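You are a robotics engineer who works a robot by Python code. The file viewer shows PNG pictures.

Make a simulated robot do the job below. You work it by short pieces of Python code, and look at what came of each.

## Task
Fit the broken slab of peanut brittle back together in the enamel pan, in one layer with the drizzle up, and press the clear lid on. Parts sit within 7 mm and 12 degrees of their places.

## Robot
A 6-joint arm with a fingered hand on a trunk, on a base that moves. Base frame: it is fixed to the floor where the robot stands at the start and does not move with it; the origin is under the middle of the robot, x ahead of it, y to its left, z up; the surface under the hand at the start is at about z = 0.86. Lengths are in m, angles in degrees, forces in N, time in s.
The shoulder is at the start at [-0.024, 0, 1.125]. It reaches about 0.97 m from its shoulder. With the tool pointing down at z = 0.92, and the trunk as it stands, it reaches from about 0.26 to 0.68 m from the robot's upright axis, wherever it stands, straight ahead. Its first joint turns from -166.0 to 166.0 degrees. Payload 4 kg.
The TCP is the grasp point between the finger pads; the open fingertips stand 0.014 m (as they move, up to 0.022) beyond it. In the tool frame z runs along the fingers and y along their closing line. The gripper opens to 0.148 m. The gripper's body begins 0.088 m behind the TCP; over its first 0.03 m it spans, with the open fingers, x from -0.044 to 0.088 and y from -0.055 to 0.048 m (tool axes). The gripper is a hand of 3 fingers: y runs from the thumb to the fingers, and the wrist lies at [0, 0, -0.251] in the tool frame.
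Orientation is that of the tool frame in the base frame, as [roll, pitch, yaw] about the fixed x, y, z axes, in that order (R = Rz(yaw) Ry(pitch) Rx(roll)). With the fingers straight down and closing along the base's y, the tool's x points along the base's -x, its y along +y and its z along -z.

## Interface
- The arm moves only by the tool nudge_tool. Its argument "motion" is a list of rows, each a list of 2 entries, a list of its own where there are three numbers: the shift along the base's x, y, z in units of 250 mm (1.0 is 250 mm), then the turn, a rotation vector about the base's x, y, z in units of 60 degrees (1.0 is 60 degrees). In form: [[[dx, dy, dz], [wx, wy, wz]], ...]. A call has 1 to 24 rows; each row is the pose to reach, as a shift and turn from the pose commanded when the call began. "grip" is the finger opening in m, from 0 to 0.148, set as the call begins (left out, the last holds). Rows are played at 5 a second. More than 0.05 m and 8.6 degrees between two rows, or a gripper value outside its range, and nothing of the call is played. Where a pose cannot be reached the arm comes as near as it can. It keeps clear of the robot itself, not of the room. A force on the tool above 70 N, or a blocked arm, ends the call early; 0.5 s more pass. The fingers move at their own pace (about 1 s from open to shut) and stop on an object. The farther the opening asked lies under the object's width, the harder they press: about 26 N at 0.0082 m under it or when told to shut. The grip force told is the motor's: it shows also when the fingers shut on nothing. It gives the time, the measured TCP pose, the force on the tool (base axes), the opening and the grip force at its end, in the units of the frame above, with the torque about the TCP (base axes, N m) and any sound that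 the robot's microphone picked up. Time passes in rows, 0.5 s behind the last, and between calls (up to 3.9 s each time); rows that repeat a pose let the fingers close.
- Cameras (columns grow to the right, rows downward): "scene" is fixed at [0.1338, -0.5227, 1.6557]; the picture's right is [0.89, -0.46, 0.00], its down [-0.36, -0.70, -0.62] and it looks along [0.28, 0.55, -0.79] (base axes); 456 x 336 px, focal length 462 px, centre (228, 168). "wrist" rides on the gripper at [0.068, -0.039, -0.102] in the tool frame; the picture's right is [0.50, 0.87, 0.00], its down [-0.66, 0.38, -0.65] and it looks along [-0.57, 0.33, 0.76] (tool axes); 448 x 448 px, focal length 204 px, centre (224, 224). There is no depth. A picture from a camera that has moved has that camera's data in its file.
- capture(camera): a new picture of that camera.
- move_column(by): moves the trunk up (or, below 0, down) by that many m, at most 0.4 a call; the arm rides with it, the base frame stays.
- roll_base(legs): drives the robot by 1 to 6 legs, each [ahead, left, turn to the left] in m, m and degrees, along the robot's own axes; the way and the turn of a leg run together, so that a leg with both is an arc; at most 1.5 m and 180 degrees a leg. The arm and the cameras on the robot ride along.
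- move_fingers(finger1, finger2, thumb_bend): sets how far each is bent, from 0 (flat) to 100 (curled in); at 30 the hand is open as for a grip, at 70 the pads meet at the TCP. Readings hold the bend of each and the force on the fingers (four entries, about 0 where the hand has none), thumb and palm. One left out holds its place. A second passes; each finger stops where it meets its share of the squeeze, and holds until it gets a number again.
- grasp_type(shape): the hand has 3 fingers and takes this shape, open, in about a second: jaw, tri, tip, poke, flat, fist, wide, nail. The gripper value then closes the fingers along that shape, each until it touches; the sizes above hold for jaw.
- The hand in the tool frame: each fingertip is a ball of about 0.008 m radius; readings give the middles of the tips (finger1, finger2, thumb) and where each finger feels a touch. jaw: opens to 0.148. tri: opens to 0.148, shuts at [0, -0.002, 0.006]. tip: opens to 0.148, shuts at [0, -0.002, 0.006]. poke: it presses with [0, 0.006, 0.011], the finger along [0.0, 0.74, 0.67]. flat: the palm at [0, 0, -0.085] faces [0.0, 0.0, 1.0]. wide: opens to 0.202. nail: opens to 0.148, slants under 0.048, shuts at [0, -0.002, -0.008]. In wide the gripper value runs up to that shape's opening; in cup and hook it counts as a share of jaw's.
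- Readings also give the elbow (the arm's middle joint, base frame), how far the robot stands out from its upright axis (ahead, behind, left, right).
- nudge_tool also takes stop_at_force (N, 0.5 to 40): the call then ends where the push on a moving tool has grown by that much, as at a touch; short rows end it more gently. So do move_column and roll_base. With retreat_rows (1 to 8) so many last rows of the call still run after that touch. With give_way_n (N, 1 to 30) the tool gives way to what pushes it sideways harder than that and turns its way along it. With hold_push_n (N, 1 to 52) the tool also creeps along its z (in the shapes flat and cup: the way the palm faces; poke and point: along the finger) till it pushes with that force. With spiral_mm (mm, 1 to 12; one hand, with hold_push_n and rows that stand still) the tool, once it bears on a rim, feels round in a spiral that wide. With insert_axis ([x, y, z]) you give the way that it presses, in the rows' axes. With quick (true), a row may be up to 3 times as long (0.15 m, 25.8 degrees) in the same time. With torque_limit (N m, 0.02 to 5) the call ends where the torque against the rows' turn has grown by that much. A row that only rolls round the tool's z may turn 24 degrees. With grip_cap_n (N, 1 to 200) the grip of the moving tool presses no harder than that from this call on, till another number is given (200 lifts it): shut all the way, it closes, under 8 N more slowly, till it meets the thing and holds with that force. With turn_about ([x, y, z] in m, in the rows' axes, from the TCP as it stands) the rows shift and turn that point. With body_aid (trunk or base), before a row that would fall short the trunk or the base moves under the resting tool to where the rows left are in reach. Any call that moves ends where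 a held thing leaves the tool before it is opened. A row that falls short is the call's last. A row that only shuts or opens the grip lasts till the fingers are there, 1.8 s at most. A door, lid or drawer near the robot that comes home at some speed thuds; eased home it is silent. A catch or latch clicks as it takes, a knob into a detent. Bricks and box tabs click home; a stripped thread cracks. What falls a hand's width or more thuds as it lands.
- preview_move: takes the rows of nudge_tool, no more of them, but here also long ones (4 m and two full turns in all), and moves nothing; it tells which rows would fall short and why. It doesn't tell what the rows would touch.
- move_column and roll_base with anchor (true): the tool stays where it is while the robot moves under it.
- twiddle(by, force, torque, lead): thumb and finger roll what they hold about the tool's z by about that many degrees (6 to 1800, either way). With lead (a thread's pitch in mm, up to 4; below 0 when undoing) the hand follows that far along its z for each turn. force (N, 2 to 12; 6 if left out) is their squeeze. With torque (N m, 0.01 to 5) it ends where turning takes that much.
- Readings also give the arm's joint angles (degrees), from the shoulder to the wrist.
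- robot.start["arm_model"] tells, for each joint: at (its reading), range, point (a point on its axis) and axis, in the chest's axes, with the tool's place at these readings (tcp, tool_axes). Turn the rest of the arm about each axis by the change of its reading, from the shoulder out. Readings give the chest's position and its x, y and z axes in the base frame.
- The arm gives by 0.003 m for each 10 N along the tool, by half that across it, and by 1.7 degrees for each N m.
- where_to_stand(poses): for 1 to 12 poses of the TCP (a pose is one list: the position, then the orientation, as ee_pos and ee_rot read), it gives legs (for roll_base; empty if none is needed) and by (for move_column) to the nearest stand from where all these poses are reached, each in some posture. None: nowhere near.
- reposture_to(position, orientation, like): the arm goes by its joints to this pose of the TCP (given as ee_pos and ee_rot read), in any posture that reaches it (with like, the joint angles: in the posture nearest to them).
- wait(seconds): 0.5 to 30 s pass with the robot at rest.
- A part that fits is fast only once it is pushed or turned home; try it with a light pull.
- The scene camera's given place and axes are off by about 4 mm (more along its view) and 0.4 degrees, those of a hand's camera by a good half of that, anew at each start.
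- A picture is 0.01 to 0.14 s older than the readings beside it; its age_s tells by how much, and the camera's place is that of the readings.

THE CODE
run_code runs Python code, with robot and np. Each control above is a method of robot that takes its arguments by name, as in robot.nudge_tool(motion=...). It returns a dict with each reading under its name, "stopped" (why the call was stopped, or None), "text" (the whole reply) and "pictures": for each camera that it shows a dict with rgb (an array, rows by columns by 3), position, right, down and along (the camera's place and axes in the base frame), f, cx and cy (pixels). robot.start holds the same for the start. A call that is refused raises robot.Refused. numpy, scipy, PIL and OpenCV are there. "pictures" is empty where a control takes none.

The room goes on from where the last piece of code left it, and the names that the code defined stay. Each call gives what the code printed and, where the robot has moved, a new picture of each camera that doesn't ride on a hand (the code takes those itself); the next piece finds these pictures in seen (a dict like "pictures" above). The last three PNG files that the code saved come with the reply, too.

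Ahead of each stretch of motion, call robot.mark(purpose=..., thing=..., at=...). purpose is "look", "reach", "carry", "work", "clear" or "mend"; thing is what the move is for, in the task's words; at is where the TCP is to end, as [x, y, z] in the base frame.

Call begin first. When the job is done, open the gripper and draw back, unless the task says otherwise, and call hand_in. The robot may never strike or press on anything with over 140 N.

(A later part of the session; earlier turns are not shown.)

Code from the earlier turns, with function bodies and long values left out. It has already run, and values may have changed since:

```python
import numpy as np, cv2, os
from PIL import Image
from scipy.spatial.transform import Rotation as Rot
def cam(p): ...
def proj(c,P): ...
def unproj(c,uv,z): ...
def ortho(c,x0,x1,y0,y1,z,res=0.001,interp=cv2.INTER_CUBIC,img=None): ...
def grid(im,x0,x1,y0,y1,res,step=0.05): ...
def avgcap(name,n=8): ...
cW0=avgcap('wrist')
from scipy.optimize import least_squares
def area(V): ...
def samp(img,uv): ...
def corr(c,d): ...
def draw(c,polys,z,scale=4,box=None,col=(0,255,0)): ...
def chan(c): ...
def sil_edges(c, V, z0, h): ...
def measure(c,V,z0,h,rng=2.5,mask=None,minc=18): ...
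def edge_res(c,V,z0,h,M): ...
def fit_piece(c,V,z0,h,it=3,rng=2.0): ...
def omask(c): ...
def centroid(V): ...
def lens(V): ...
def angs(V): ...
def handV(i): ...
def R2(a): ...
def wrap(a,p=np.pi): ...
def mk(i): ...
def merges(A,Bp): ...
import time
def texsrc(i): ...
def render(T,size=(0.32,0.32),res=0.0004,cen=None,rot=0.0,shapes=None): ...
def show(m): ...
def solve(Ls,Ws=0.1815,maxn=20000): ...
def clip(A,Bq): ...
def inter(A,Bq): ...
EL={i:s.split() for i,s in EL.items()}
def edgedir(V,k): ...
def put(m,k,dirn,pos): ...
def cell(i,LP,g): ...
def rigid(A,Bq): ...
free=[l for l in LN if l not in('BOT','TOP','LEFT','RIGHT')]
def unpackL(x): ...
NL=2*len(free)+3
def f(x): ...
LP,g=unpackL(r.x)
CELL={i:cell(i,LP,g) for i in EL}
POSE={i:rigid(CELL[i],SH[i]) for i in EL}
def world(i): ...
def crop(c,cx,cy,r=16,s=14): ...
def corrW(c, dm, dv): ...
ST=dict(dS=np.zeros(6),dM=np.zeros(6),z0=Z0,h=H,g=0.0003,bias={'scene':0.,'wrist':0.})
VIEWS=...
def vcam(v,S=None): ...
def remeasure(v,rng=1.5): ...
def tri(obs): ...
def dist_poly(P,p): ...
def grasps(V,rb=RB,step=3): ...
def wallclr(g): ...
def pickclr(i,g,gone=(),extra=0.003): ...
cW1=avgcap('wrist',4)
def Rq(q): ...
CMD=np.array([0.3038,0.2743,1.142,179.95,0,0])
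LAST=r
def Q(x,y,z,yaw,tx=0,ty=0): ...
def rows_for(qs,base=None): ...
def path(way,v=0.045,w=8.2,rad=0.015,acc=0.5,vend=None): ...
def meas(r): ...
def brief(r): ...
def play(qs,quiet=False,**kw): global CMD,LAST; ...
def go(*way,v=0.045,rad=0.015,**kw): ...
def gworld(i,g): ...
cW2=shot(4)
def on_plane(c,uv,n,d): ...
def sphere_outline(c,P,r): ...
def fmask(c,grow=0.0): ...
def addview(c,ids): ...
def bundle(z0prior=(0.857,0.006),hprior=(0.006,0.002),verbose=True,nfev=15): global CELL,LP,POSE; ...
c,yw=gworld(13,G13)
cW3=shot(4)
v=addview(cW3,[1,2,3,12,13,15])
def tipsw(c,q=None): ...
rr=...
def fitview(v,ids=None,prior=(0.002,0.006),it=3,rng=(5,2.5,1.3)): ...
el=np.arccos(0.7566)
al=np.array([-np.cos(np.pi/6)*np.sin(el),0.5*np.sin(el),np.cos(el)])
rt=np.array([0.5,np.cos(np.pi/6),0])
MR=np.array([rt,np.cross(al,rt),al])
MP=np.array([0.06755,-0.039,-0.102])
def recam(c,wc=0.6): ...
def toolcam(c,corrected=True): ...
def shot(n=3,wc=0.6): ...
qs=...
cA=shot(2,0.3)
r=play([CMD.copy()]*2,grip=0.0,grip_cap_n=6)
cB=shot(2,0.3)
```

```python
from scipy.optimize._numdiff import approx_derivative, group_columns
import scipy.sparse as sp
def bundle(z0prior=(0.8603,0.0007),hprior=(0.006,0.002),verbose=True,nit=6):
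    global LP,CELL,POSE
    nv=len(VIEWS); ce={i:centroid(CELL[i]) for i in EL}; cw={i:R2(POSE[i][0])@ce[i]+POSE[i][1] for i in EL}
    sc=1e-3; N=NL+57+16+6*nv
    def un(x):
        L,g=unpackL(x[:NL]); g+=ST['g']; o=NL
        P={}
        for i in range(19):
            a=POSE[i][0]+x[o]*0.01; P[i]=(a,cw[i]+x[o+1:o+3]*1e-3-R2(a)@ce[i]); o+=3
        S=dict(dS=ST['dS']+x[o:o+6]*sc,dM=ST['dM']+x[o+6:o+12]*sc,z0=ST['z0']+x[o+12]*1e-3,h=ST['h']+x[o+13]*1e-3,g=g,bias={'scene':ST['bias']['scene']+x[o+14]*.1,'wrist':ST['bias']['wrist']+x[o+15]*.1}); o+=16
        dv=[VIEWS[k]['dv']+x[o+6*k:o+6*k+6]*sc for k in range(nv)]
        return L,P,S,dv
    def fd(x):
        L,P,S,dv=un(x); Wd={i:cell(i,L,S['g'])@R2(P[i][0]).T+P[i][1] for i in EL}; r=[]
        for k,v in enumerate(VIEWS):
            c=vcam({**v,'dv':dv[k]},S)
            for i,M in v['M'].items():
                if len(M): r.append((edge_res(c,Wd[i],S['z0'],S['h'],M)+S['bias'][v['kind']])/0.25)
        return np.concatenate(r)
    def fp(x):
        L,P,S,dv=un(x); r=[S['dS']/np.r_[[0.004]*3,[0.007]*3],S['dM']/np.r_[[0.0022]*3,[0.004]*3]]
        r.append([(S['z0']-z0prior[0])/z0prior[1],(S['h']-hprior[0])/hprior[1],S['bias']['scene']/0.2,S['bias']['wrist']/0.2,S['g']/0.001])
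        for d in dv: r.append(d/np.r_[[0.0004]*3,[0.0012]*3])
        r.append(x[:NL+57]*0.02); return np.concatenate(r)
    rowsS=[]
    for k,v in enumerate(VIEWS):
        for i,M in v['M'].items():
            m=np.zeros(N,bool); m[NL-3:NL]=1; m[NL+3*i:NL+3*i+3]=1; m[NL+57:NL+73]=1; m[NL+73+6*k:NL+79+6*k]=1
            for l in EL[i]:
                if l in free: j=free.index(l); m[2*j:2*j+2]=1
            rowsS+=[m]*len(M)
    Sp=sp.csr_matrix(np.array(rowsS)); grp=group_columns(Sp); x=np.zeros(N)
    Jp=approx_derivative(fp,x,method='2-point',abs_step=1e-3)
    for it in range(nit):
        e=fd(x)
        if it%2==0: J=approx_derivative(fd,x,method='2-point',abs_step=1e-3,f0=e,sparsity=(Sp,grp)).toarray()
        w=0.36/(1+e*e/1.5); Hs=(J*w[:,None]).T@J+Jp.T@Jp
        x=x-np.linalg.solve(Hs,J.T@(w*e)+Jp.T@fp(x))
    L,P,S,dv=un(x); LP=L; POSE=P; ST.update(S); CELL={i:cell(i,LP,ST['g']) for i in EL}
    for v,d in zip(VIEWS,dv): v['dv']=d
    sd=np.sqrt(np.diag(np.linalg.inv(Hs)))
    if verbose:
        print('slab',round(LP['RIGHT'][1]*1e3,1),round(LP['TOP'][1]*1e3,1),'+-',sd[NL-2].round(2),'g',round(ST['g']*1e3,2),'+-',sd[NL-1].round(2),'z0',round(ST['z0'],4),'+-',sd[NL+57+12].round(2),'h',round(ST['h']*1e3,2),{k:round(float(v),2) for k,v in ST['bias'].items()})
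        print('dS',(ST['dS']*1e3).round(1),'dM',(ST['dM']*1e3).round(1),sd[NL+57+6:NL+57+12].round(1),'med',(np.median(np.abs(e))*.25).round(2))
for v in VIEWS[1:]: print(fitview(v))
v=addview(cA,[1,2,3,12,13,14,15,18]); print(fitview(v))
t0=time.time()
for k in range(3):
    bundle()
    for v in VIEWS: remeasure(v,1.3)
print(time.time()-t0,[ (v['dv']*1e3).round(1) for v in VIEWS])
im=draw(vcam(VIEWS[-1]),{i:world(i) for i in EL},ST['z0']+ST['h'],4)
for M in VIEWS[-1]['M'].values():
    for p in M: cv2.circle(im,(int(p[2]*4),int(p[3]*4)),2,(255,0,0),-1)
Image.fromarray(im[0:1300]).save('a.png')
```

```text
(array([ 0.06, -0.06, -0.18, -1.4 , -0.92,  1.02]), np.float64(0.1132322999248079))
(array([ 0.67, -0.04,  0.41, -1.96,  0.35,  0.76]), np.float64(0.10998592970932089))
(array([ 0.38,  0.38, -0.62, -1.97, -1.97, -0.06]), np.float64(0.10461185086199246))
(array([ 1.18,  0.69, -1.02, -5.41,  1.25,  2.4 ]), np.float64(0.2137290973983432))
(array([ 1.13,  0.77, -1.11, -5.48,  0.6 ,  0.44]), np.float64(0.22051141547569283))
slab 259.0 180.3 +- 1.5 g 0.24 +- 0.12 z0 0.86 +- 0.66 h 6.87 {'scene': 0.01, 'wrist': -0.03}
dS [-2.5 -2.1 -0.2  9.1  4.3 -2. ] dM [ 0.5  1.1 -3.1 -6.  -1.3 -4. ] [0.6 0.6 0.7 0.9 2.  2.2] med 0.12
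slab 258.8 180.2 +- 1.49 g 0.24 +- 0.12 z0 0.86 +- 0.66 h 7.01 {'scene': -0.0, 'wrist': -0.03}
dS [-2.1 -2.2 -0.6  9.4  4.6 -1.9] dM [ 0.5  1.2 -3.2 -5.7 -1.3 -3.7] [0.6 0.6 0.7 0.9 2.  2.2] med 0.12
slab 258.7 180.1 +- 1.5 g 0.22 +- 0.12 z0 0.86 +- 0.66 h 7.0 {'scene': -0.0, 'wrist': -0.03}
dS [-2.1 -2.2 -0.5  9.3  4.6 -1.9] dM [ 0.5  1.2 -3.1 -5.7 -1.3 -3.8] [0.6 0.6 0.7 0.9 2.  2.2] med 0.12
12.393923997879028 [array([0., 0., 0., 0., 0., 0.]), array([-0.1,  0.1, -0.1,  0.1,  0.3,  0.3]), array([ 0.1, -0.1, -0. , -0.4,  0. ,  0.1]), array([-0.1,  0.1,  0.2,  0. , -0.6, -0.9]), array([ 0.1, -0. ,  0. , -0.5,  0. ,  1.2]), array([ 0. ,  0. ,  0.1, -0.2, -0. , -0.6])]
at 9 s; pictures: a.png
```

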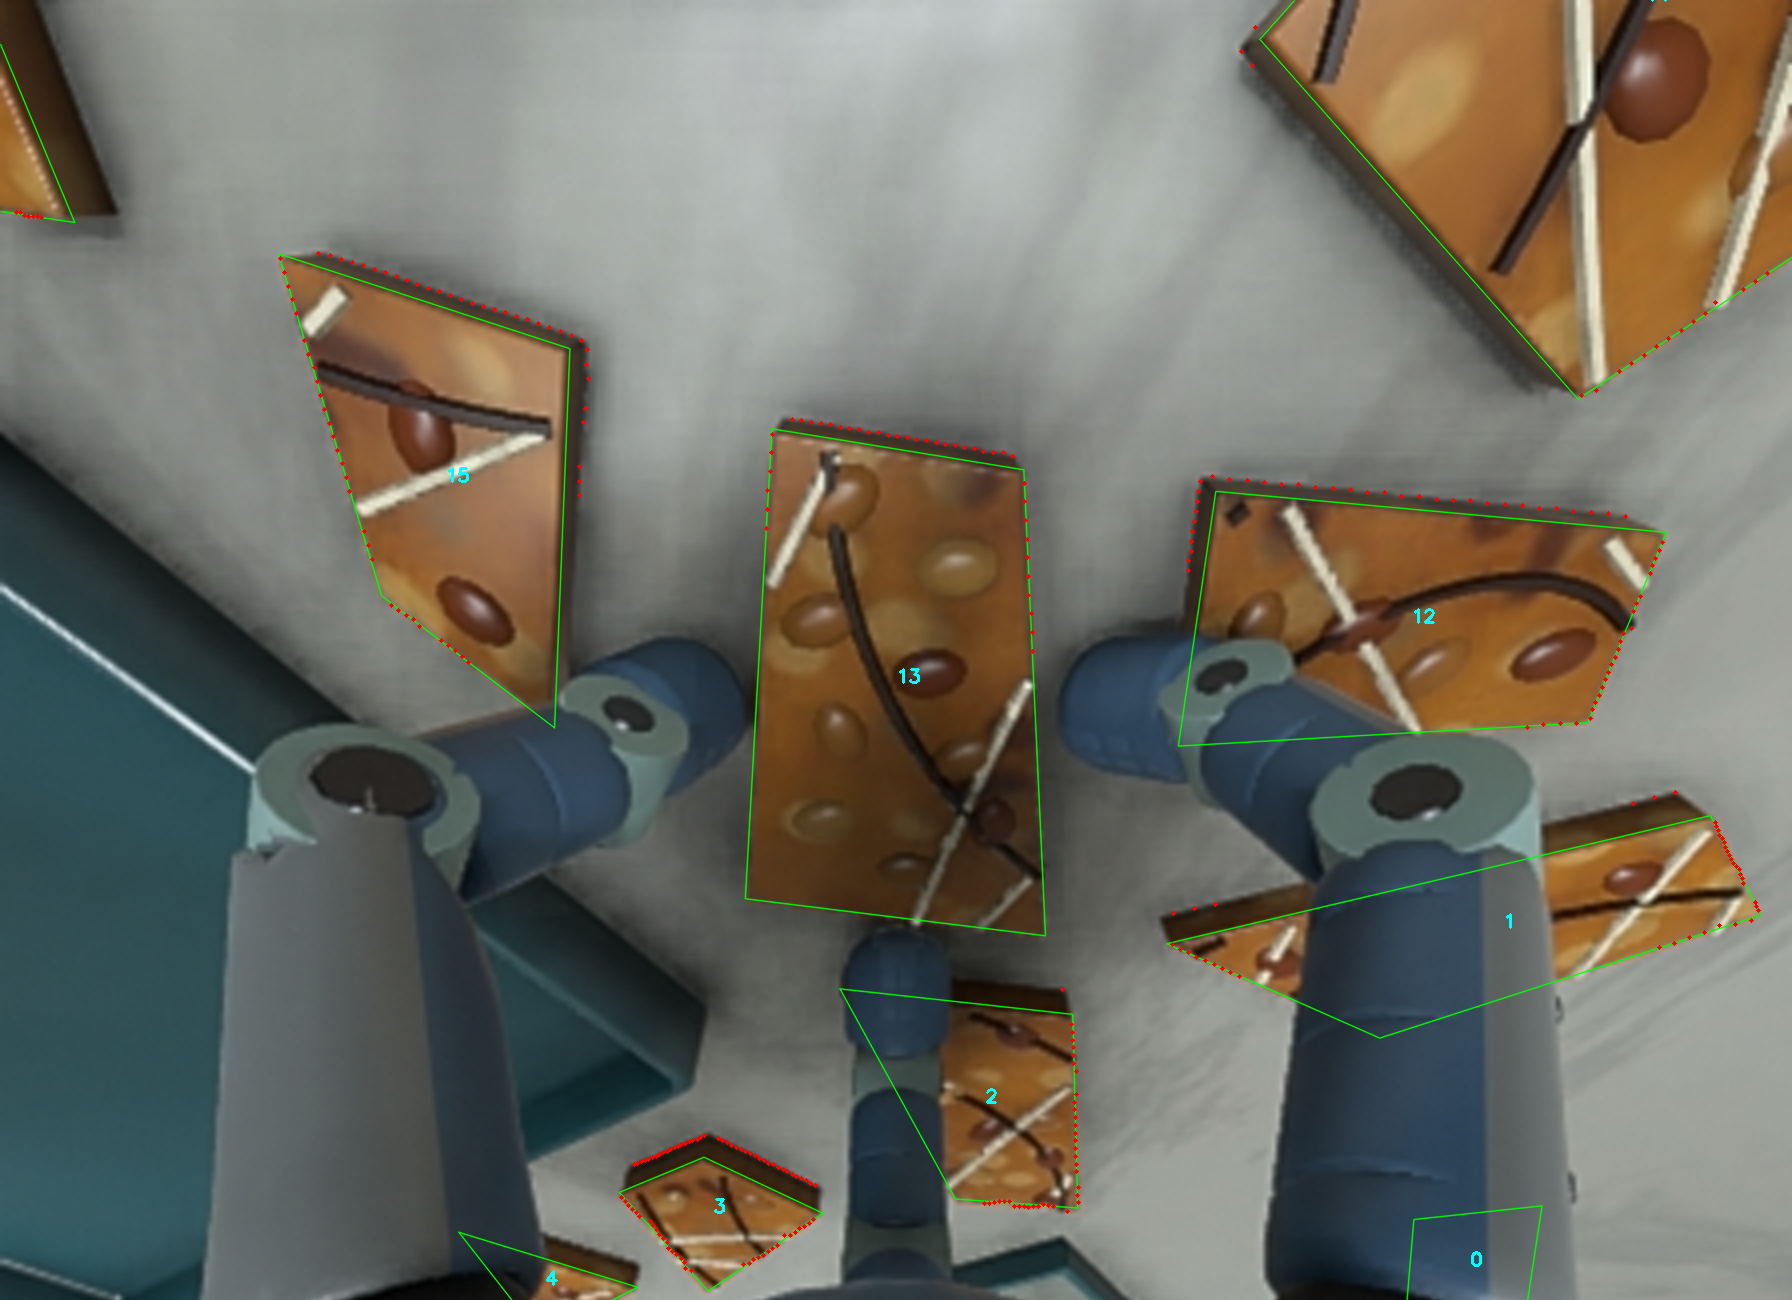

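```python
def zoom(c,x0,y0,w,h,s=10,gam=0.6,lines=()):
    im=(255*(c['rgb'][y0:y0+h,x0:x0+w]/255.)**gam).astype(np.uint8); im=cv2.resize(im,None,fx=s,fy=s,interpolation=cv2.INTER_CUBIC)
    for uv,col in lines: cv2.polylines(im,[np.round(((uv-[x0,y0])*s-0.5)*16).astype(np.int32)],True,col,1,cv2.LINE_AA,4)
    return im
cc=vcam(VIEWS[-1])
def prism(c,V,z0,h): return [(proj(c,np.c_[V,np.full(len(V),z0+h)]),(0,255,0)),(proj(c,np.c_[V,np.full(len(V),z0)]),(0,0,255))]
L=sum([prism(cc,world(i),ST['z0'],ST['h']) for i in (18,15,3,1,12,13)],[])
Image.fromarray(np.vstack([np.hstack([zoom(cA,0,10,50,50,lines=L),zoom(cA,115,65,50,50,lines=L),zoom(cA,155,275,50,50,lines=L)]),np.hstack([zoom(cA,395,190,50,50,lines=L),zoom(cA,130,235,50,50,lines=L),zoom(cW2,0,10,50,50)])])).save('a.png')
```

```text
at 9 s; pictures: a.png
```

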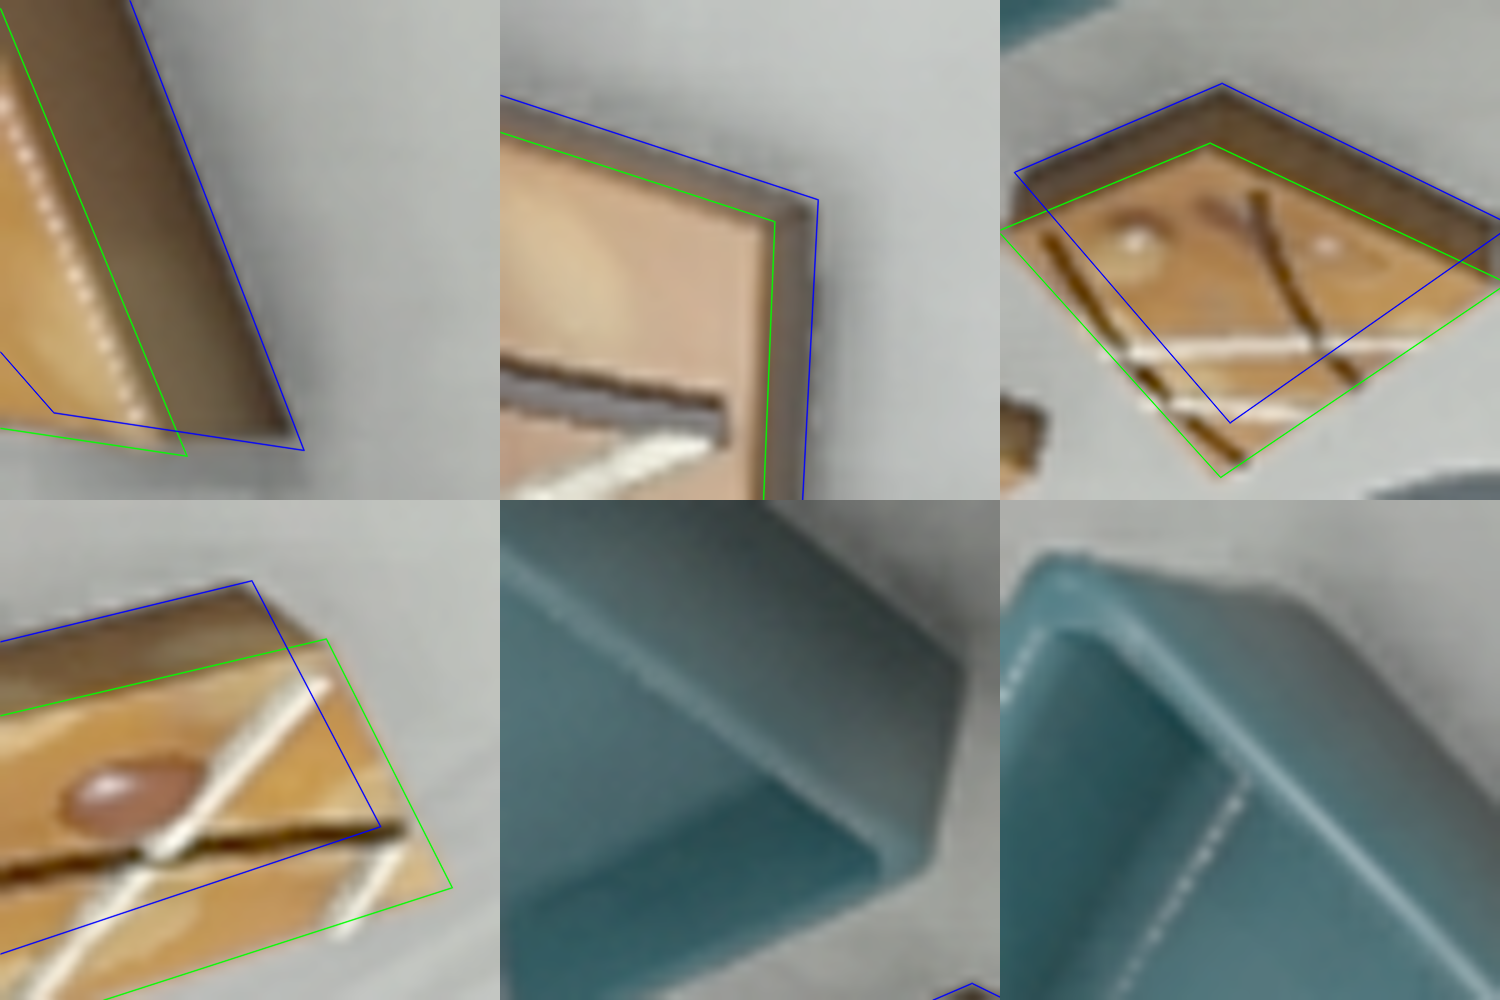

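```python
GR={i:grasps(CELL[i],rb=0.006) for i in EL}
PAN=dict(c=np.array([0.3625,0.018]),a=0.0)   # centre, yaw
def slab2world(P,a=None): 
    P=np.asarray(P)-np.array([LP['RIGHT'][1],LP['TOP'][1]])/2
    return P@R2(-np.pi/2+PAN['a']).T+PAN['c']
gc13=R2(-POSE[13][0])@(CMD[:2]-POSE[13][1]); dy13=np.degrees(wrap(-np.pi/2-POSE[13][0],2*np.pi))
tgt=slab2world(gc13)+[0.033,-0.026]; ywp=CMD[3]+dy13; print(tgt,ywp)
robot.mark(purpose='carry',thing='brittle piece 13',at=[tgt[0],tgt[1],0.878])
q0=CMD.copy()
r=play([q0+[0,0,dz,0,0,0] for dz in (0.004,0.012)]+[])  if False else None
qs=path([q0+[0,0,0.05,0,0,0],Q(tgt[0],tgt[1],0.935,ywp)],rad=0.025)
qs=[q0+[0,0,0.003,0,0,0],q0+[0,0,0.009,0,0,0]]+qs
r=play(qs); print(r['fingertips'])
cW4=shot(4); Image.fromarray(cv2.resize(cW4['rgb'],None,fx=3,fy=3,interpolation=cv2.INTER_CUBIC)).save('a.png')
```

```text
[0.33068993 0.09691004] -20.835737529445282
t 13.9 stop None cmd [0.3307, 0.0969, 0.935, -20.8357, 0.0, 0.0] err [-0.7, 0.2, -0.2, 0.2, -0.2, -0.0] F [0.4, 0.9, -1.0] w 0.0462 gf 6.2 bend [56.0, 58.0, 58.0] ff [5.7, 4.1, 0.0, 0.0, 5.9, 0.0] j7 108.4
    touch: [[0.0248, 0.0116, 0.0064], [-0.0209, 0.0128, 0.0057], [0.0019, -0.0262, 0.0061]]
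[[0.029, 0.0163, 0.0059], [-0.0274, 0.0146, 0.0067], [-0.0003, -0.0301, 0.0052]]
at 14 s; pictures: scene, a.png
```

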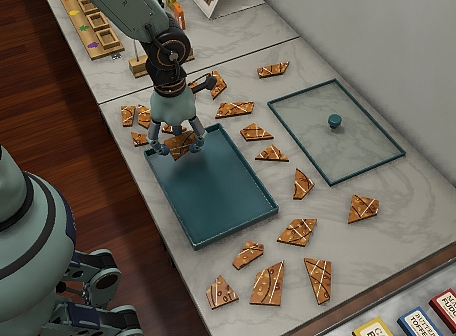

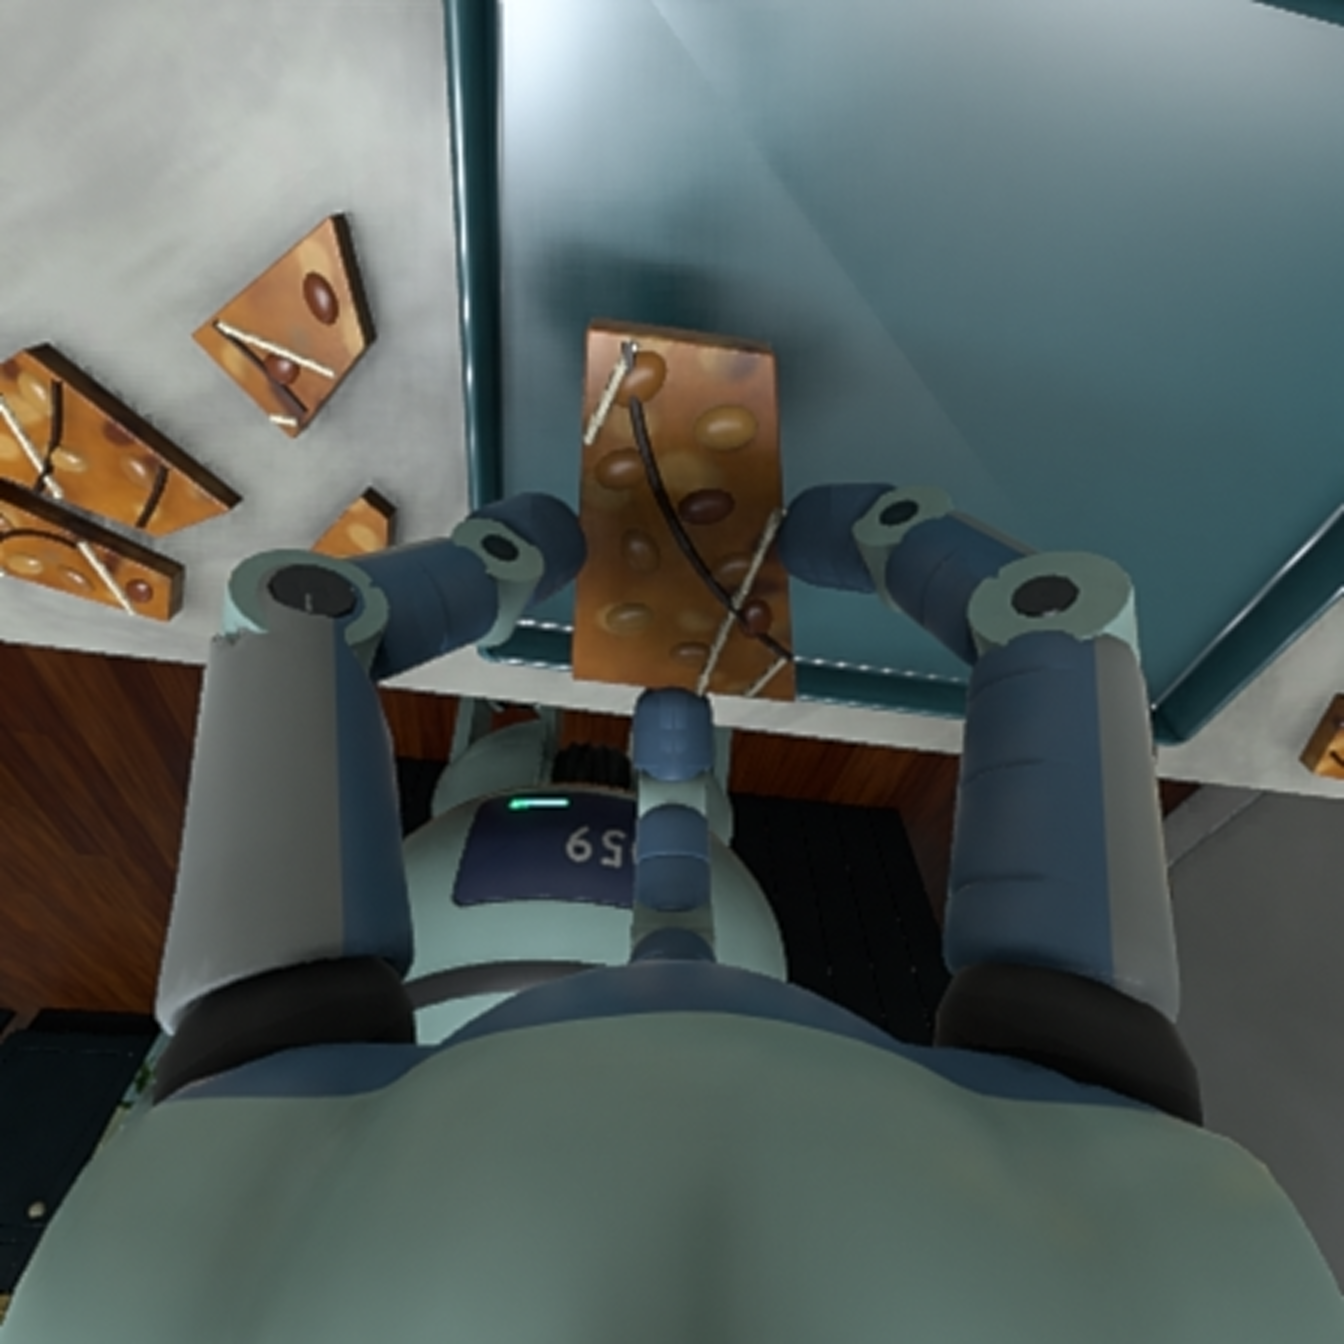

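```python
v=addview(cW4,[15,16,17,18,11]); print(fitview(v))
for k in range(2):
    bundle()
    for v in VIEWS: remeasure(v,1.3)
print([ (v['dv']*1e3).round(1) for v in VIEWS])
import matplotlib; matplotlib.use('Agg'); import matplotlib.pyplot as plt
walls={'near':(0,0.2725,(-0.09,0.13)),'far':(0,0.4535,(-0.09,0.13)),'right':(1,-0.1125,(0.29,0.44)),'left':(1,0.1485,(0.29,0.44))}
def wallprof(v,name,zp=0.863,span=None,half=0.03):
    ax,u0,(t0,t1)=walls[name]
    if span: t0,t1=span
    c=vcam(v); us=u0+np.arange(-half,half,0.0001); ts=np.arange(t0,t1,0.001)
    U,T=np.meshgrid(us,ts); P=np.stack([U,T,np.full_like(U,zp)] if ax==0 else [T,U,np.full_like(U,zp)],-1)
    uv=proj(c,P); ok=(uv>2).all(-1)&(uv[...,0]<c['rgb'].shape[1]-2)&(uv[...,1]<c['rgb'].shape[0]-2)&((P-c['pos'])@c['R'][2]>0.02)
    im=cv2.remap(c['rgb'],(uv[...,0]-.5).astype(np.float32),(uv[...,1]-.5).astype(np.float32),cv2.INTER_CUBIC); im[~ok]=0
    return us,ts,im,c
fig,axs=plt.subplots(4,5,figsize=(20,14))
for a,name in enumerate(walls):
    for b,k in enumerate([0,1,2,3,6]):
        us,ts,im,c=wallprof(VIEWS[k],name); ax=walls[name][0]
        axs[a,b].imshow((255*(im/255.)**0.6).astype(np.uint8),extent=[us[0]*1e3,us[-1]*1e3,ts[-1]*1e3,ts[0]*1e3],aspect='auto'); axs[a,b].set_title('%s v%d slope %.2f'%(name,k,(walls[name][1]-c['pos'][ax])/(c['pos'][2]-0.863)))
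plt.tight_layout(); plt.savefig('a.png',dpi=90); plt.close()
```

```text
(array([-0.93,  0.18,  1.6 , -0.61, -7.92, -1.93]), np.float64(0.0957077983992009))
slab 259.2 180.3 +- 1.41 g 0.29 +- 0.12 z0 0.86 +- 0.66 h 7.1 {'scene': -0.01, 'wrist': -0.03}
dS [-1.3 -2.5 -0.8  9.6  5.3 -1.4] dM [ 0.1  1.2 -3.3 -5.4 -0.8 -3.1] [0.3 0.5 0.6 0.8 1.8 2.1] med 0.12
slab 259.3 180.3 +- 1.42 g 0.3 +- 0.12 z0 0.86 +- 0.66 h 7.1 {'scene': -0.01, 'wrist': -0.03}
dS [-1.4 -2.5 -0.9  9.7  5.2 -1.4] dM [ 0.1  1.2 -3.3 -5.4 -0.8 -3.1] [0.3 0.5 0.6 0.8 1.8 2.1] med 0.12
[array([0., 0., 0., 0., 0., 0.]), array([-0.1,  0.1, -0.1,  0.1,  0.5,  0.5]), array([ 0. , -0.1, -0.1, -0.4,  0.2,  0.1]), array([-0.1,  0. ,  0.1, -0.2, -0.6, -0.8]), array([ 0.1, -0. , -0.1, -0.7, -0. ,  1.3]), array([ 0.1, -0. , -0.1, -0.4, -0. , -0.6]), array([ 0. ,  0.1,  0.4, -0.5, -0.1, -0.4])]
Traceback (most recent call last):
  File "code28", line 7, in <module>
    import matplotlib; matplotlib.use('Agg'); import matplotlib.pyplot as plt
    ^^^^^^^^^^^^^^^^^
ModuleNotFoundError: No module named 'matplotlib'
at 14 s; pictures: none, as the robot has not moved
```

```python
walls={'near':(0,0.2725,(-0.09,0.13)),'far':(0,0.4535,(-0.09,0.13)),'right':(1,-0.1125,(0.29,0.44)),'left':(1,0.1485,(0.29,0.44))}
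def wallprof(v,name,zp=0.863,span=None,half=0.025):
    ax,u0,(t0,t1)=walls[name]
    if span: t0,t1=span
    c=vcam(v); us=u0+np.arange(-half,half,0.000125); ts=np.linspace(t0,t1,300)
    U,T=np.meshgrid(us,ts); P=np.stack([U,T,np.full_like(U,zp)] if ax==0 else [T,U,np.full_like(U,zp)],-1)
    uv=proj(c,P); ok=(uv>2).all(-1)&(uv[...,0]<c['rgb'].shape[1]-2)&(uv[...,1]<c['rgb'].shape[0]-2)&((P-c['pos'])@c['R'][2]>0.02)
    im=cv2.remap(c['rgb'],(uv[...,0]-.5).astype(np.float32),(uv[...,1]-.5).astype(np.float32),cv2.INTER_CUBIC); im[~ok]=0
    return us,ts,im,c
rowsI=[]
for name in walls:
    row=[]
    for k in [0,1,2,3,6]:
        us,ts,im,c_=wallprof(VIEWS[k],name); ax=walls[name][0]; im=(255*(im/255.)**0.6).astype(np.uint8)
        for m in range(int(us[0]*1e3),int(us[-1]*1e3)+1):
            x=int((m*1e-3-us[0])/0.000125); cv2.line(im,(x,140),(x,150 if m%5 else 160),(255,0,0),1)
            if m%10==0: cv2.putText(im,str(m),(x-14,174),0,0.45,(255,0,0),1)
        cv2.putText(im,'%s v%d slope %.2f'%(name,k,(walls[name][1]-c_['pos'][ax])/(c_['pos'][2]-0.863)),(5,18),0,0.6,(255,255,0),2); im[:,-2:]=0; im[-2:]=0; row.append(im)
    rowsI.append(np.hstack(row))
Image.fromarray(np.vstack(rowsI)).save('a.png')
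```

```text
at 14 s; pictures: a.png
```

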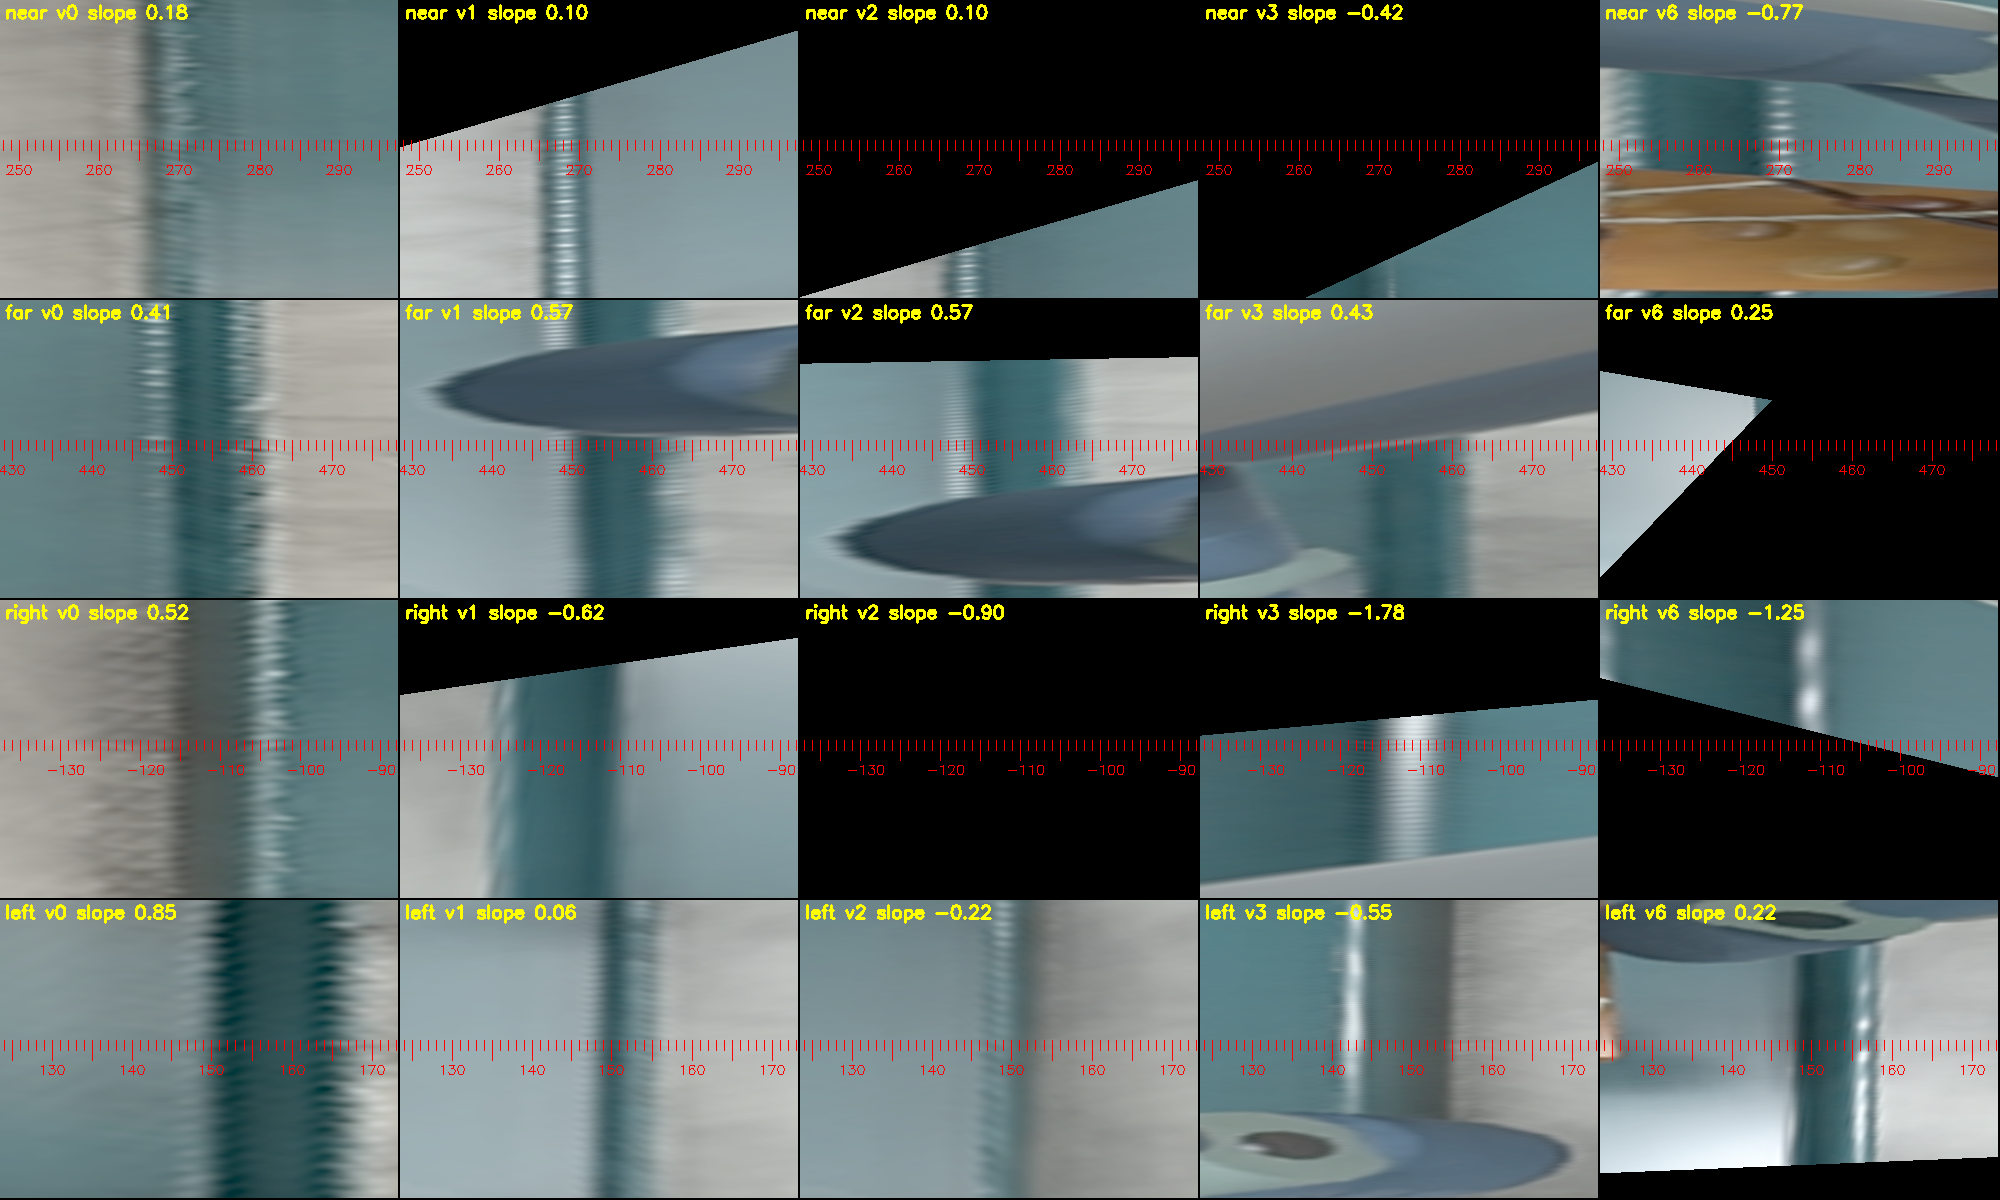

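```python
def chanS(c):
    if 'S' not in c:
        im=c['rgb'].astype(np.float32); c['S']=im[...,0]-0.7*im[...,2]
    return c['S']
def meas_top(c,V3,rng=2.5,mask=None,minc=7,step=2.0):
    Sx=chanS(c); out=[]; n_=len(V3); nz=np.cross(V3[1]-V3[0],V3[2]-V3[1]); nz/=np.linalg.norm(nz)
    if ((V3-c['pos'])@c['R'][2]).min()<0.02: return np.zeros((0,4))
    UV=proj(c,V3); cen=UV.mean(0)
    for e in range(n_):
        a,b=UV[e],UV[(e+1)%n_]; L=np.linalg.norm(b-a)
        if L<6 or L>900: continue
        t=(b-a)/L; n=np.array([t[1],-t[0]])
        if (a-cen)@n<0: n=-n
        no=np.cross(V3[(e+1)%n_]-V3[e],nz); no/=np.linalg.norm(no); dv=c['pos']-V3[e]; slope=(dv@no)/(dv@nz)
        ss=np.arange(2.5,L-2.5,step); P0=a+ss[:,None]*t
        ok=(P0>4).all(1)&(P0[:,0]<Sx.shape[1]-4)&(P0[:,1]<Sx.shape[0]-4); P0=P0[ok]
        if mask is not None and len(P0): P0=P0[mask[P0[:,1].astype(int),P0[:,0].astype(int)]==0]
        if not len(P0): continue
        ds=np.arange(-rng-2,rng+2.01,0.1); P=P0[:,None]+ds[None,:,None]*n
        pr=cv2.remap(Sx,(P[...,0]-.5).astype(np.float32),(P[...,1]-.5).astype(np.float32),cv2.INTER_CUBIC)
        g=pr[:,:-10]-pr[:,10:]; dg=ds[5:-5]; okd=np.abs(dg)<=rng
        for k in range(len(P0)):
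            j=np.argmax(np.where(okd,g[k],-1e9))
            if g[k,j]<minc or abs(dg[j])>rng-0.15: continue
            if pr[k,max(j+5-15,0)]<45: continue
            w=np.clip(g[k,max(j-8,0):j+9]-0.5*g[k,j],0,None); d=(w*dg[max(j-8,0):j+9]).sum()/w.sum()
            out.append((e,slope,*(P0[k]+d*n)))
    return np.array(out).reshape(-1,4)
def top_off(c,V3,M):
    # offset (m, outward +) of measured points from the model edges, in the top plane; and m per pixel
    nz=np.cross(V3[1]-V3[0],V3[2]-V3[1]); nz/=np.linalg.norm(nz); e=M[:,0].astype(int)
    ray=np.c_[(M[:,2]-c['cx'])/c['f'],(M[:,3]-c['cy'])/c['f'],np.ones(len(M))]@c['R']
    P=c['pos']+ray*(((V3[0]-c['pos'])@nz)/(ray@nz))[:,None]
    no=np.cross(np.roll(V3,-1,0)-V3,nz); no/=np.linalg.norm(no,axis=1)[:,None]
    A=V3[e]; Bq=V3[(e+1)%len(V3)]; t=proj(c,Bq)-proj(c,A); t/=np.linalg.norm(t,axis=1)[:,None]; d=proj(c,P+no[e]*1e-4)-M[:,2:4]
    return ((P-A)*no[e]).sum(1),1e-4/np.abs(d[:,0]*t[:,1]-d[:,1]*t[:,0])
def V3of(V,z): return np.c_[V,np.full(len(V),z)]
rec=[]
for v in VIEWS[3:]:
    c_=vcam(v)
    for i in v['ids']:
        V3=V3of(world(i),ST['z0']+ST['h']); M=meas_top(c_,V3,3,v['mask'])
        if len(M):
            o,s=top_off(c_,V3,M)
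            for e in np.unique(M[:,0]):
                m=M[:,0]==e
                if m.sum()>8: rec.append((M[m,1][0],np.median(o[m])*1e3,np.median(s[m])*1e3,i,e))
rec=np.array(sorted(rec))
for x in rec: print(x.round(2).tolist(),end=' ')
```

```text
[-1.81, 0.43, 2.15, 2.0, 2.0] [-1.72, 0.81, 2.13, 2.0, 2.0] [-1.54, 0.07, 1.34, 1.0, 2.0] [-1.46, -0.27, 1.33, 1.0, 2.0] [-1.11, -0.58, 1.51, 17.0, 0.0] [-1.07, -3.5, 1.53, 3.0, 1.0] [-1.04, -1.04, 1.64, 3.0, 2.0] [-1.02, -3.79, 1.52, 3.0, 1.0] [-0.99, -1.06, 1.68, 3.0, 2.0] [-0.99, 0.17, 2.03, 2.0, 2.0] [-0.94, 0.17, 1.26, 16.0, 0.0] [-0.91, 0.29, 1.02, 13.0, 2.0] [-0.86, 0.14, 1.03, 13.0, 2.0] [-0.82, -0.3, 0.61, 12.0, 3.0] [-0.78, -0.34, 0.63, 12.0, 3.0] [-0.73, -0.41, 0.71, 15.0, 2.0] [-0.72, -0.51, 0.98, 15.0, 0.0] [-0.69, -0.34, 0.73, 15.0, 2.0] [-0.65, 0.07, 2.0, 4.0, 1.0] [-0.64, -0.45, 1.77, 4.0, 0.0] [-0.61, -0.31, 0.95, 1.0, 1.0] [-0.6, -0.13, 0.53, 14.0, 2.0] [-0.59, -0.26, 0.51, 15.0, 1.0] [-0.59, 0.1, 1.71, 3.0, 1.0] [-0.59, -0.2, 0.73, 12.0, 2.0] [-0.56, -0.93, 1.77, 3.0, 2.0] [-0.56, -0.21, 0.54, 14.0, 2.0] [-0.56, -0.35, 0.53, 15.0, 1.0] [-0.5, -0.48, 1.19, 13.0, 2.0] [-0.44, -0.58, 0.8, 18.0, 1.0] [-0.44, -0.63, 0.92, 12.0, 3.0] [-0.4, -0.82, 1.0, 15.0, 2.0] [-0.37, -0.51, 0.58, 14.0, 3.0] [-0.34, -0.26, 0.95, 12.0, 2.0] [-0.33, -0.76, 0.85, 15.0, 1.0] [-0.32, -0.52, 0.81, 14.0, 2.0] [-0.31, -0.14, 0.55, 1.0, 3.0] [-0.29, -0.08, 0.57, 1.0, 3.0] [-0.25, -0.17, 1.31, 2.0, 1.0] [-0.22, -0.63, 0.85, 16.0, 1.0] [-0.17, -0.31, 0.86, 1.0, 3.0] [-0.15, -0.52, 0.54, 15.0, 3.0] [-0.14, -0.25, 0.95, 2.0, 3.0] [-0.13, -0.08, 0.98, 2.0, 3.0] [-0.12, -0.34, 0.37, 18.0, 2.0] [-0.1, -0.39, 0.57, 13.0, 1.0] [-0.1, -0.51, 0.56, 13.0, 3.0] [-0.1, -0.41, 0.61, 13.0, 1.0] [-0.1, -0.46, 0.6, 13.0, 3.0] [-0.07, -0.22, 1.3, 2.0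, 3.0] [-0.06, -0.66, 0.94, 13.0, 1.0] [-0.05, -0.6, 0.96, 13.0, 3.0] [0.08, -0.43, 0.5, 16.0, 2.0] [0.08, -0.39, 0.66, 14.0, 0.0] [0.11, -0.33, 0.66, 15.0, 1.0] [0.12, -0.3, 0.71, 13.0, 0.0] [0.12, -0.29, 0.68, 15.0, 0.0] [0.13, -0.31, 0.73, 12.0, 0.0] [0.13, -0.23, 0.6, 14.0, 1.0] [0.16, -0.39, 0.86, 15.0, 3.0] [0.18, -0.27, 0.91, 12.0, 1.0] [0.21, -0.3, 0.43, 15.0, 0.0] [0.21, -0.28, 0.47, 13.0, 0.0] [0.22, -0.27, 0.41, 15.0, 0.0] [0.22, -0.33, 0.45, 13.0, 0.0] [0.22, -0.31, 0.49, 12.0, 0.0] [0.23, -0.31, 0.32, 14.0, 1.0] [0.23, -0.33, 0.48, 12.0, 0.0] [0.24, -0.31, 0.3, 14.0, 1.0] [0.27, -0.49, 0.52, 15.0, 3.0] [0.28, -0.46, 0.5, 15.0, 3.0] [0.31, -0.43, 0.57, 12.0, 1.0] [0.33, -0.44, 0.55, 12.0, 1.0] [0.43, -0.48, 0.75, 18.0, 3.0] [0.45, -0.55, 0.75, 15.0, 2.0] [0.59, -0.27, 1.2, 1.0, 0.0] [0.6, 0.01, 1.36, 2.0, 0.0] [0.73, -0.93, 0.45, 18.0, 3.0] [0.77, -0.92, 0.44, 18.0, 3.0] [0.81, -0.11, 1.83, 3.0, 3.0] [0.92, -0.57, 1.12, 16.0, 2.0] [1.02, -0.38, 1.02, 1.0, 0.0] [1.04, -0.62, 1.25, 2.0, 0.0] [1.06, -0.51, 1.55, 3.0, 0.0] [1.08, -0.58, 1.01, 1.0, 0.0] [1.08, -0.97, 1.39, 17.0, 2.0] [1.1, -1.16, 1.25, 2.0, 0.0] [1.12, -0.66, 1.56, 3.0, 0.0] [1.24, -0.62, 2.42, 4.0, 2.0] [1.41, -0.9, 1.78, 3.0, 3.0] [1.49, -1.01, 1.81, 3.0, 3.0]
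at 14 s; pictures: none, as the robot has not moved
```

```python
ZB={i:ST['z0'] for i in EL}; HT=ST['h']; ZF=0.863
def ecorr(M): return -0.00035-0.00025*np.clip(M[:,1],0,1.5)
def wcam(c,dv=None): return {**corrW(c,ST['dM'],np.zeros(6) if dv is None else dv),'S':chanS(c)}
def edge_r(c,V3,M):
    o,s=top_off(c,V3,M); return (o-ecorr(M))/np.hypot(0.3*s,0.00008)
def fit_flat(c,i,pose,z,mask,rngs=(5,2.5,1.5),prior=(0.004,0.08)):
    ce=centroid(CELL[i]); cw=R2(pose[0])@ce+pose[1]; x=np.zeros(3)
    def mkp(x): a=pose[0]+x[0]*0.02; return a,cw+x[1:]*1e-3-R2(a)@ce
    def v3(x): a,t=mkp(x); return V3of(CELL[i]@R2(a).T+t,z)
    for rg in rngs:
        M=meas_top(c,v3(x),rg,mask)
        if len(M)<6: return pose,dict(n=len(M),sd=np.ones(3)*9,med=9,M=M)
        r=least_squares(lambda x:np.r_[edge_r(c,v3(x),M),x*np.array([0.02/prior[1],1e-3/prior[0],1e-3/prior[0]])],x,loss='cauchy' if rg<3 else 'soft_l1'); x=r.x
    sd=np.sqrt(np.diag(np.linalg.inv(r.jac.T@r.jac)))*2*[np.degrees(0.02),1,1]
    return mkp(x),dict(n=len(M),sd=sd.round(2),med=round(float(np.median(np.abs(r.fun))),2),M=M)
def fit_held(c,i,P0,rngs=(6,3,1.5),ptilt=0.012,pz=0.0005):
    # P0: top polygon in the tool frame (k x 3)
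    tc={**toolcam(c),'S':chanS(c)}; mask=fmask(c,-0.0008); ce=P0.mean(0); x=np.zeros(6)
    def v3(x): return Rot.from_rotvec(x[3:]*0.02).apply(P0-ce)+ce+x[:3]*1e-3
    pr=np.array([1e-3/0.004,1e-3/0.004,1e-3/pz,0.02/ptilt,0.02/ptilt,0.02/0.1])*2
    for rg in rngs:
        M=meas_top(tc,v3(x),rg,mask)
        r=least_squares(lambda x:np.r_[edge_r(tc,v3(x),M),x*pr],x,loss='cauchy' if rg<4 else 'soft_l1'); x=r.x
    return v3(x),dict(n=len(M),d=np.r_[x[:3],np.degrees(x[3:]*0.02)].round(2),med=round(float(np.median(np.abs(r.fun))),2),M=M)
def to_tool(P,q): return Rq(q).inv().apply(P-q[:3])
def to_world(P,q): return Rq(q).apply(P)+q[:3]
def overlay(c,cc,items,s=3.5,box=(0,0,448,330)):
    im=cv2.resize(c['rgb'],None,fx=s,fy=s,interpolation=cv2.INTER_CUBIC)
    for V3,col,M in items:
        if ((V3-cc['pos'])@cc['R'][2]).min()<0.02: continue
        cv2.polylines(im,[np.round((proj(cc,V3)*s-0.5)*16).astype(np.int32)],True,col,1,cv2.LINE_AA,4)
        if M is not None:
            for p in M: cv2.circle(im,(int(p[2]*s),int(p[3]*s)),1,(255,0,0),-1)
    return im[int(box[1]*s):int(box[3]*s),int(box[0]*s):int(box[2]*s)]
P0=to_tool(V3of(world(13),ST['z0']+HT),cB['cmd'])
PB,inf=fit_held(cB,13,P0); print(inf['d'],inf['n'],inf['med'])
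PH,inf=fit_held(cW4,13,PB,ptilt=0.05,pz=0.001); print(inf['d'],inf['n'],inf['med'],PH.round(4))
Image.fromarray(overlay(cW4,toolcam(cW4),[(PH,(0,255,0),inf['M'])],5,(130,80,330,260))).save('a.png')
PAN=dict(c=np.array([0.36005,0.01905]),a=0.0,L=0.2635,W=0.1833)
print(to_world(PH,CMD).round(4))
```

```text
[ 0.78  2.46 -0.57 -1.73 -0.16 -1.01] 122 0.52
[ 0.35 -0.44 -0.1   2.71  0.39 -0.14] 128 0.6 [[ 0.0539 -0.0112  0.0075]
 [ 0.0414 -0.0404  0.007 ]
 [-0.031  -0.0112  0.0078]
 [-0.0095  0.0422  0.0086]]
[[0.385  0.0882 0.9275]
 [0.3838 0.1199 0.928 ]
 [0.3056 0.1184 0.9272]
 [0.3068 0.0609 0.9264]]
at 14 s; pictures: a.png
```

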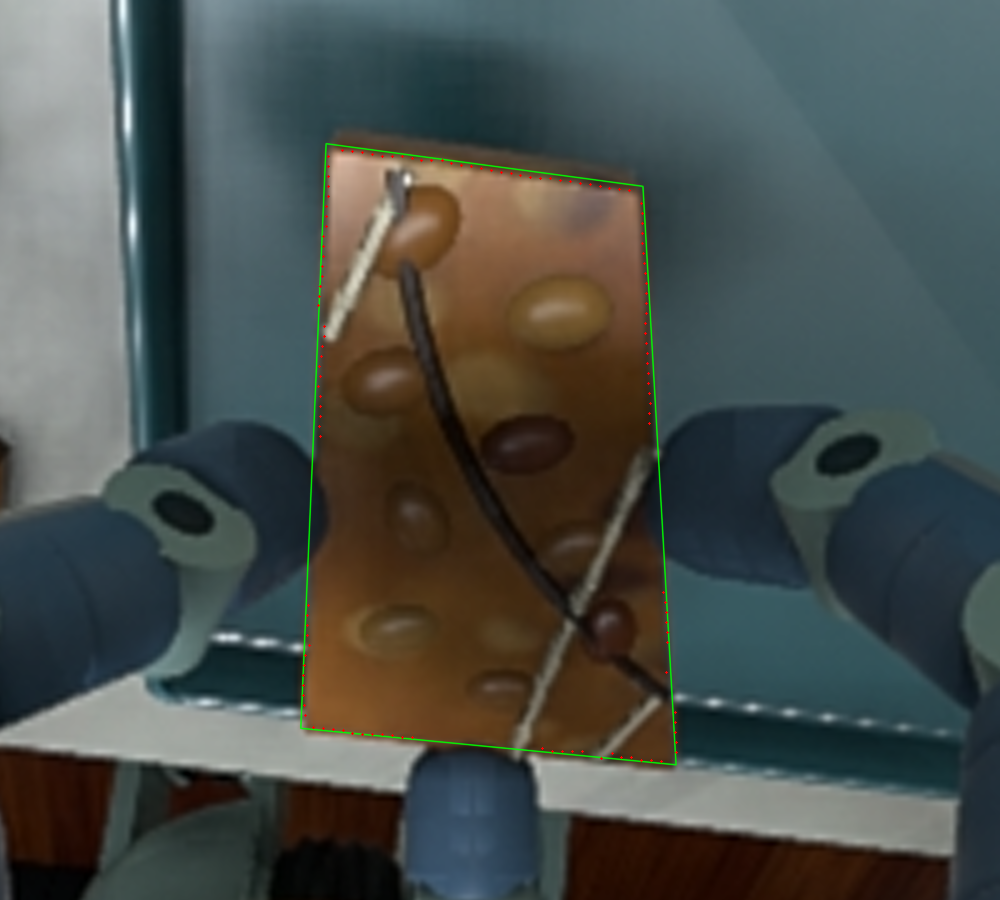

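```python
def touchdown(q,z1,step=0.0006,f=1.5,**kw):
    global CMD
    zs=np.arange(q[2]-step,z1-1e-6,-step); qs=[np.r_[q[:2],z,q[3:]] for z in zs][:24]
    r=play(qs,quiet=True,stop_at_force=f,**kw)
    if r['stopped']: CMD[2]=r['ee_pos'][2]
    return r
q=Q(0.328,0.102,0.882,CMD[3]-1.1)
go(q)
r=touchdown(q,0.874); print(r['text'])
```

```text
t 14.8 stop None cmd [0.328, 0.102, 0.882, -21.9357, 0.0, 0.0] err [0.2, 0.9, -0.3, 0.3, -0.2, 0.1] F [-0.2, -0.4, -0.1] w 0.0462 gf 5.4 bend [56.0, 58.0, 58.0] ff [5.9, 4.1, 0.0, 0.0, 5.9, 0.1] j7 110.6
    touch: [[0.0259, 0.0111, 0.0063], [-0.0212, 0.013, 0.0064], [0.0023, -0.0253, 0.0061]]
t 16.8 stop stopped in row 7: the force on the tool changed by as much as was asked; the commanded pose now lies on the row's line, as far along as the tool got cmd [0.328, 0.102, 0.8742, -21.9357, 0.0, 0.0] err [-1.2, 0.0, 5.3, 0.3, -0.1, 0.0] F [-0.2, -0.5, -0.2] w 0.0461 gf 6.0 bend [56.0, 58.0, 58.0] ff [6.2, 4.1, 0.0, 0.0, 6.7, 0.1] j7 110.3
    touch: [[0.0249, 0.0118, 0.0067], [-0.0209, 0.0127, 0.0063], [0.0021, -0.0263, 0.007]]
time: 16.8
ee_pos: [0.3268, 0.102, 0.8795]
ee_rot: [179.9, 0.0, -21.6]
force: [-0.2, -0.5, -0.2]
moment: [-0.01, -0.02, 0.01]
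width: 0.0461
grasp_force: 6.0
shape: jaw
bend: [56.0, 58.0, 58.0]
finger forces: [6.2, 4.1, 0.0, 0.0, 6.7, 0.1]
fingertips: [[0.029, 0.0163, 0.0059], [-0.0274, 0.0146, 0.0067], [-0.0003, -0.0301, 0.0052]]
touch: [[0.0249, 0.0118, 0.0067], [-0.0209, 0.0127, 0.0063], [0.0021, -0.0263, 0.007]]
joint angles: [1.2, 19.0, 0.0, 134.0, 0.1, 19.4, 110.3]
elbow: [0.177, 0.1056, 1.4434]
joints allow a turn about the tool's z of: [60.0, -280.0]
trunk travel left (down, up): [-0.275, 0.042]
robot x, y, heading: [-0.0004, 0.1095, 0.1]
stands out: [0.435, 0.278, 0.351, 0.26]
chest position: [-0.0542, 0.1103, 1.129]
chest axes: [[0.9912, 0.0, -0.1322], [0.0, 1.0, 0.0], [0.1322, 0.0, 0.9912]]
stopped in row 7: the force on the tool changed by as much as was asked; the commanded pose now lies on the row's line, as far along as the tool got
at 17 s; pictures: scene
```

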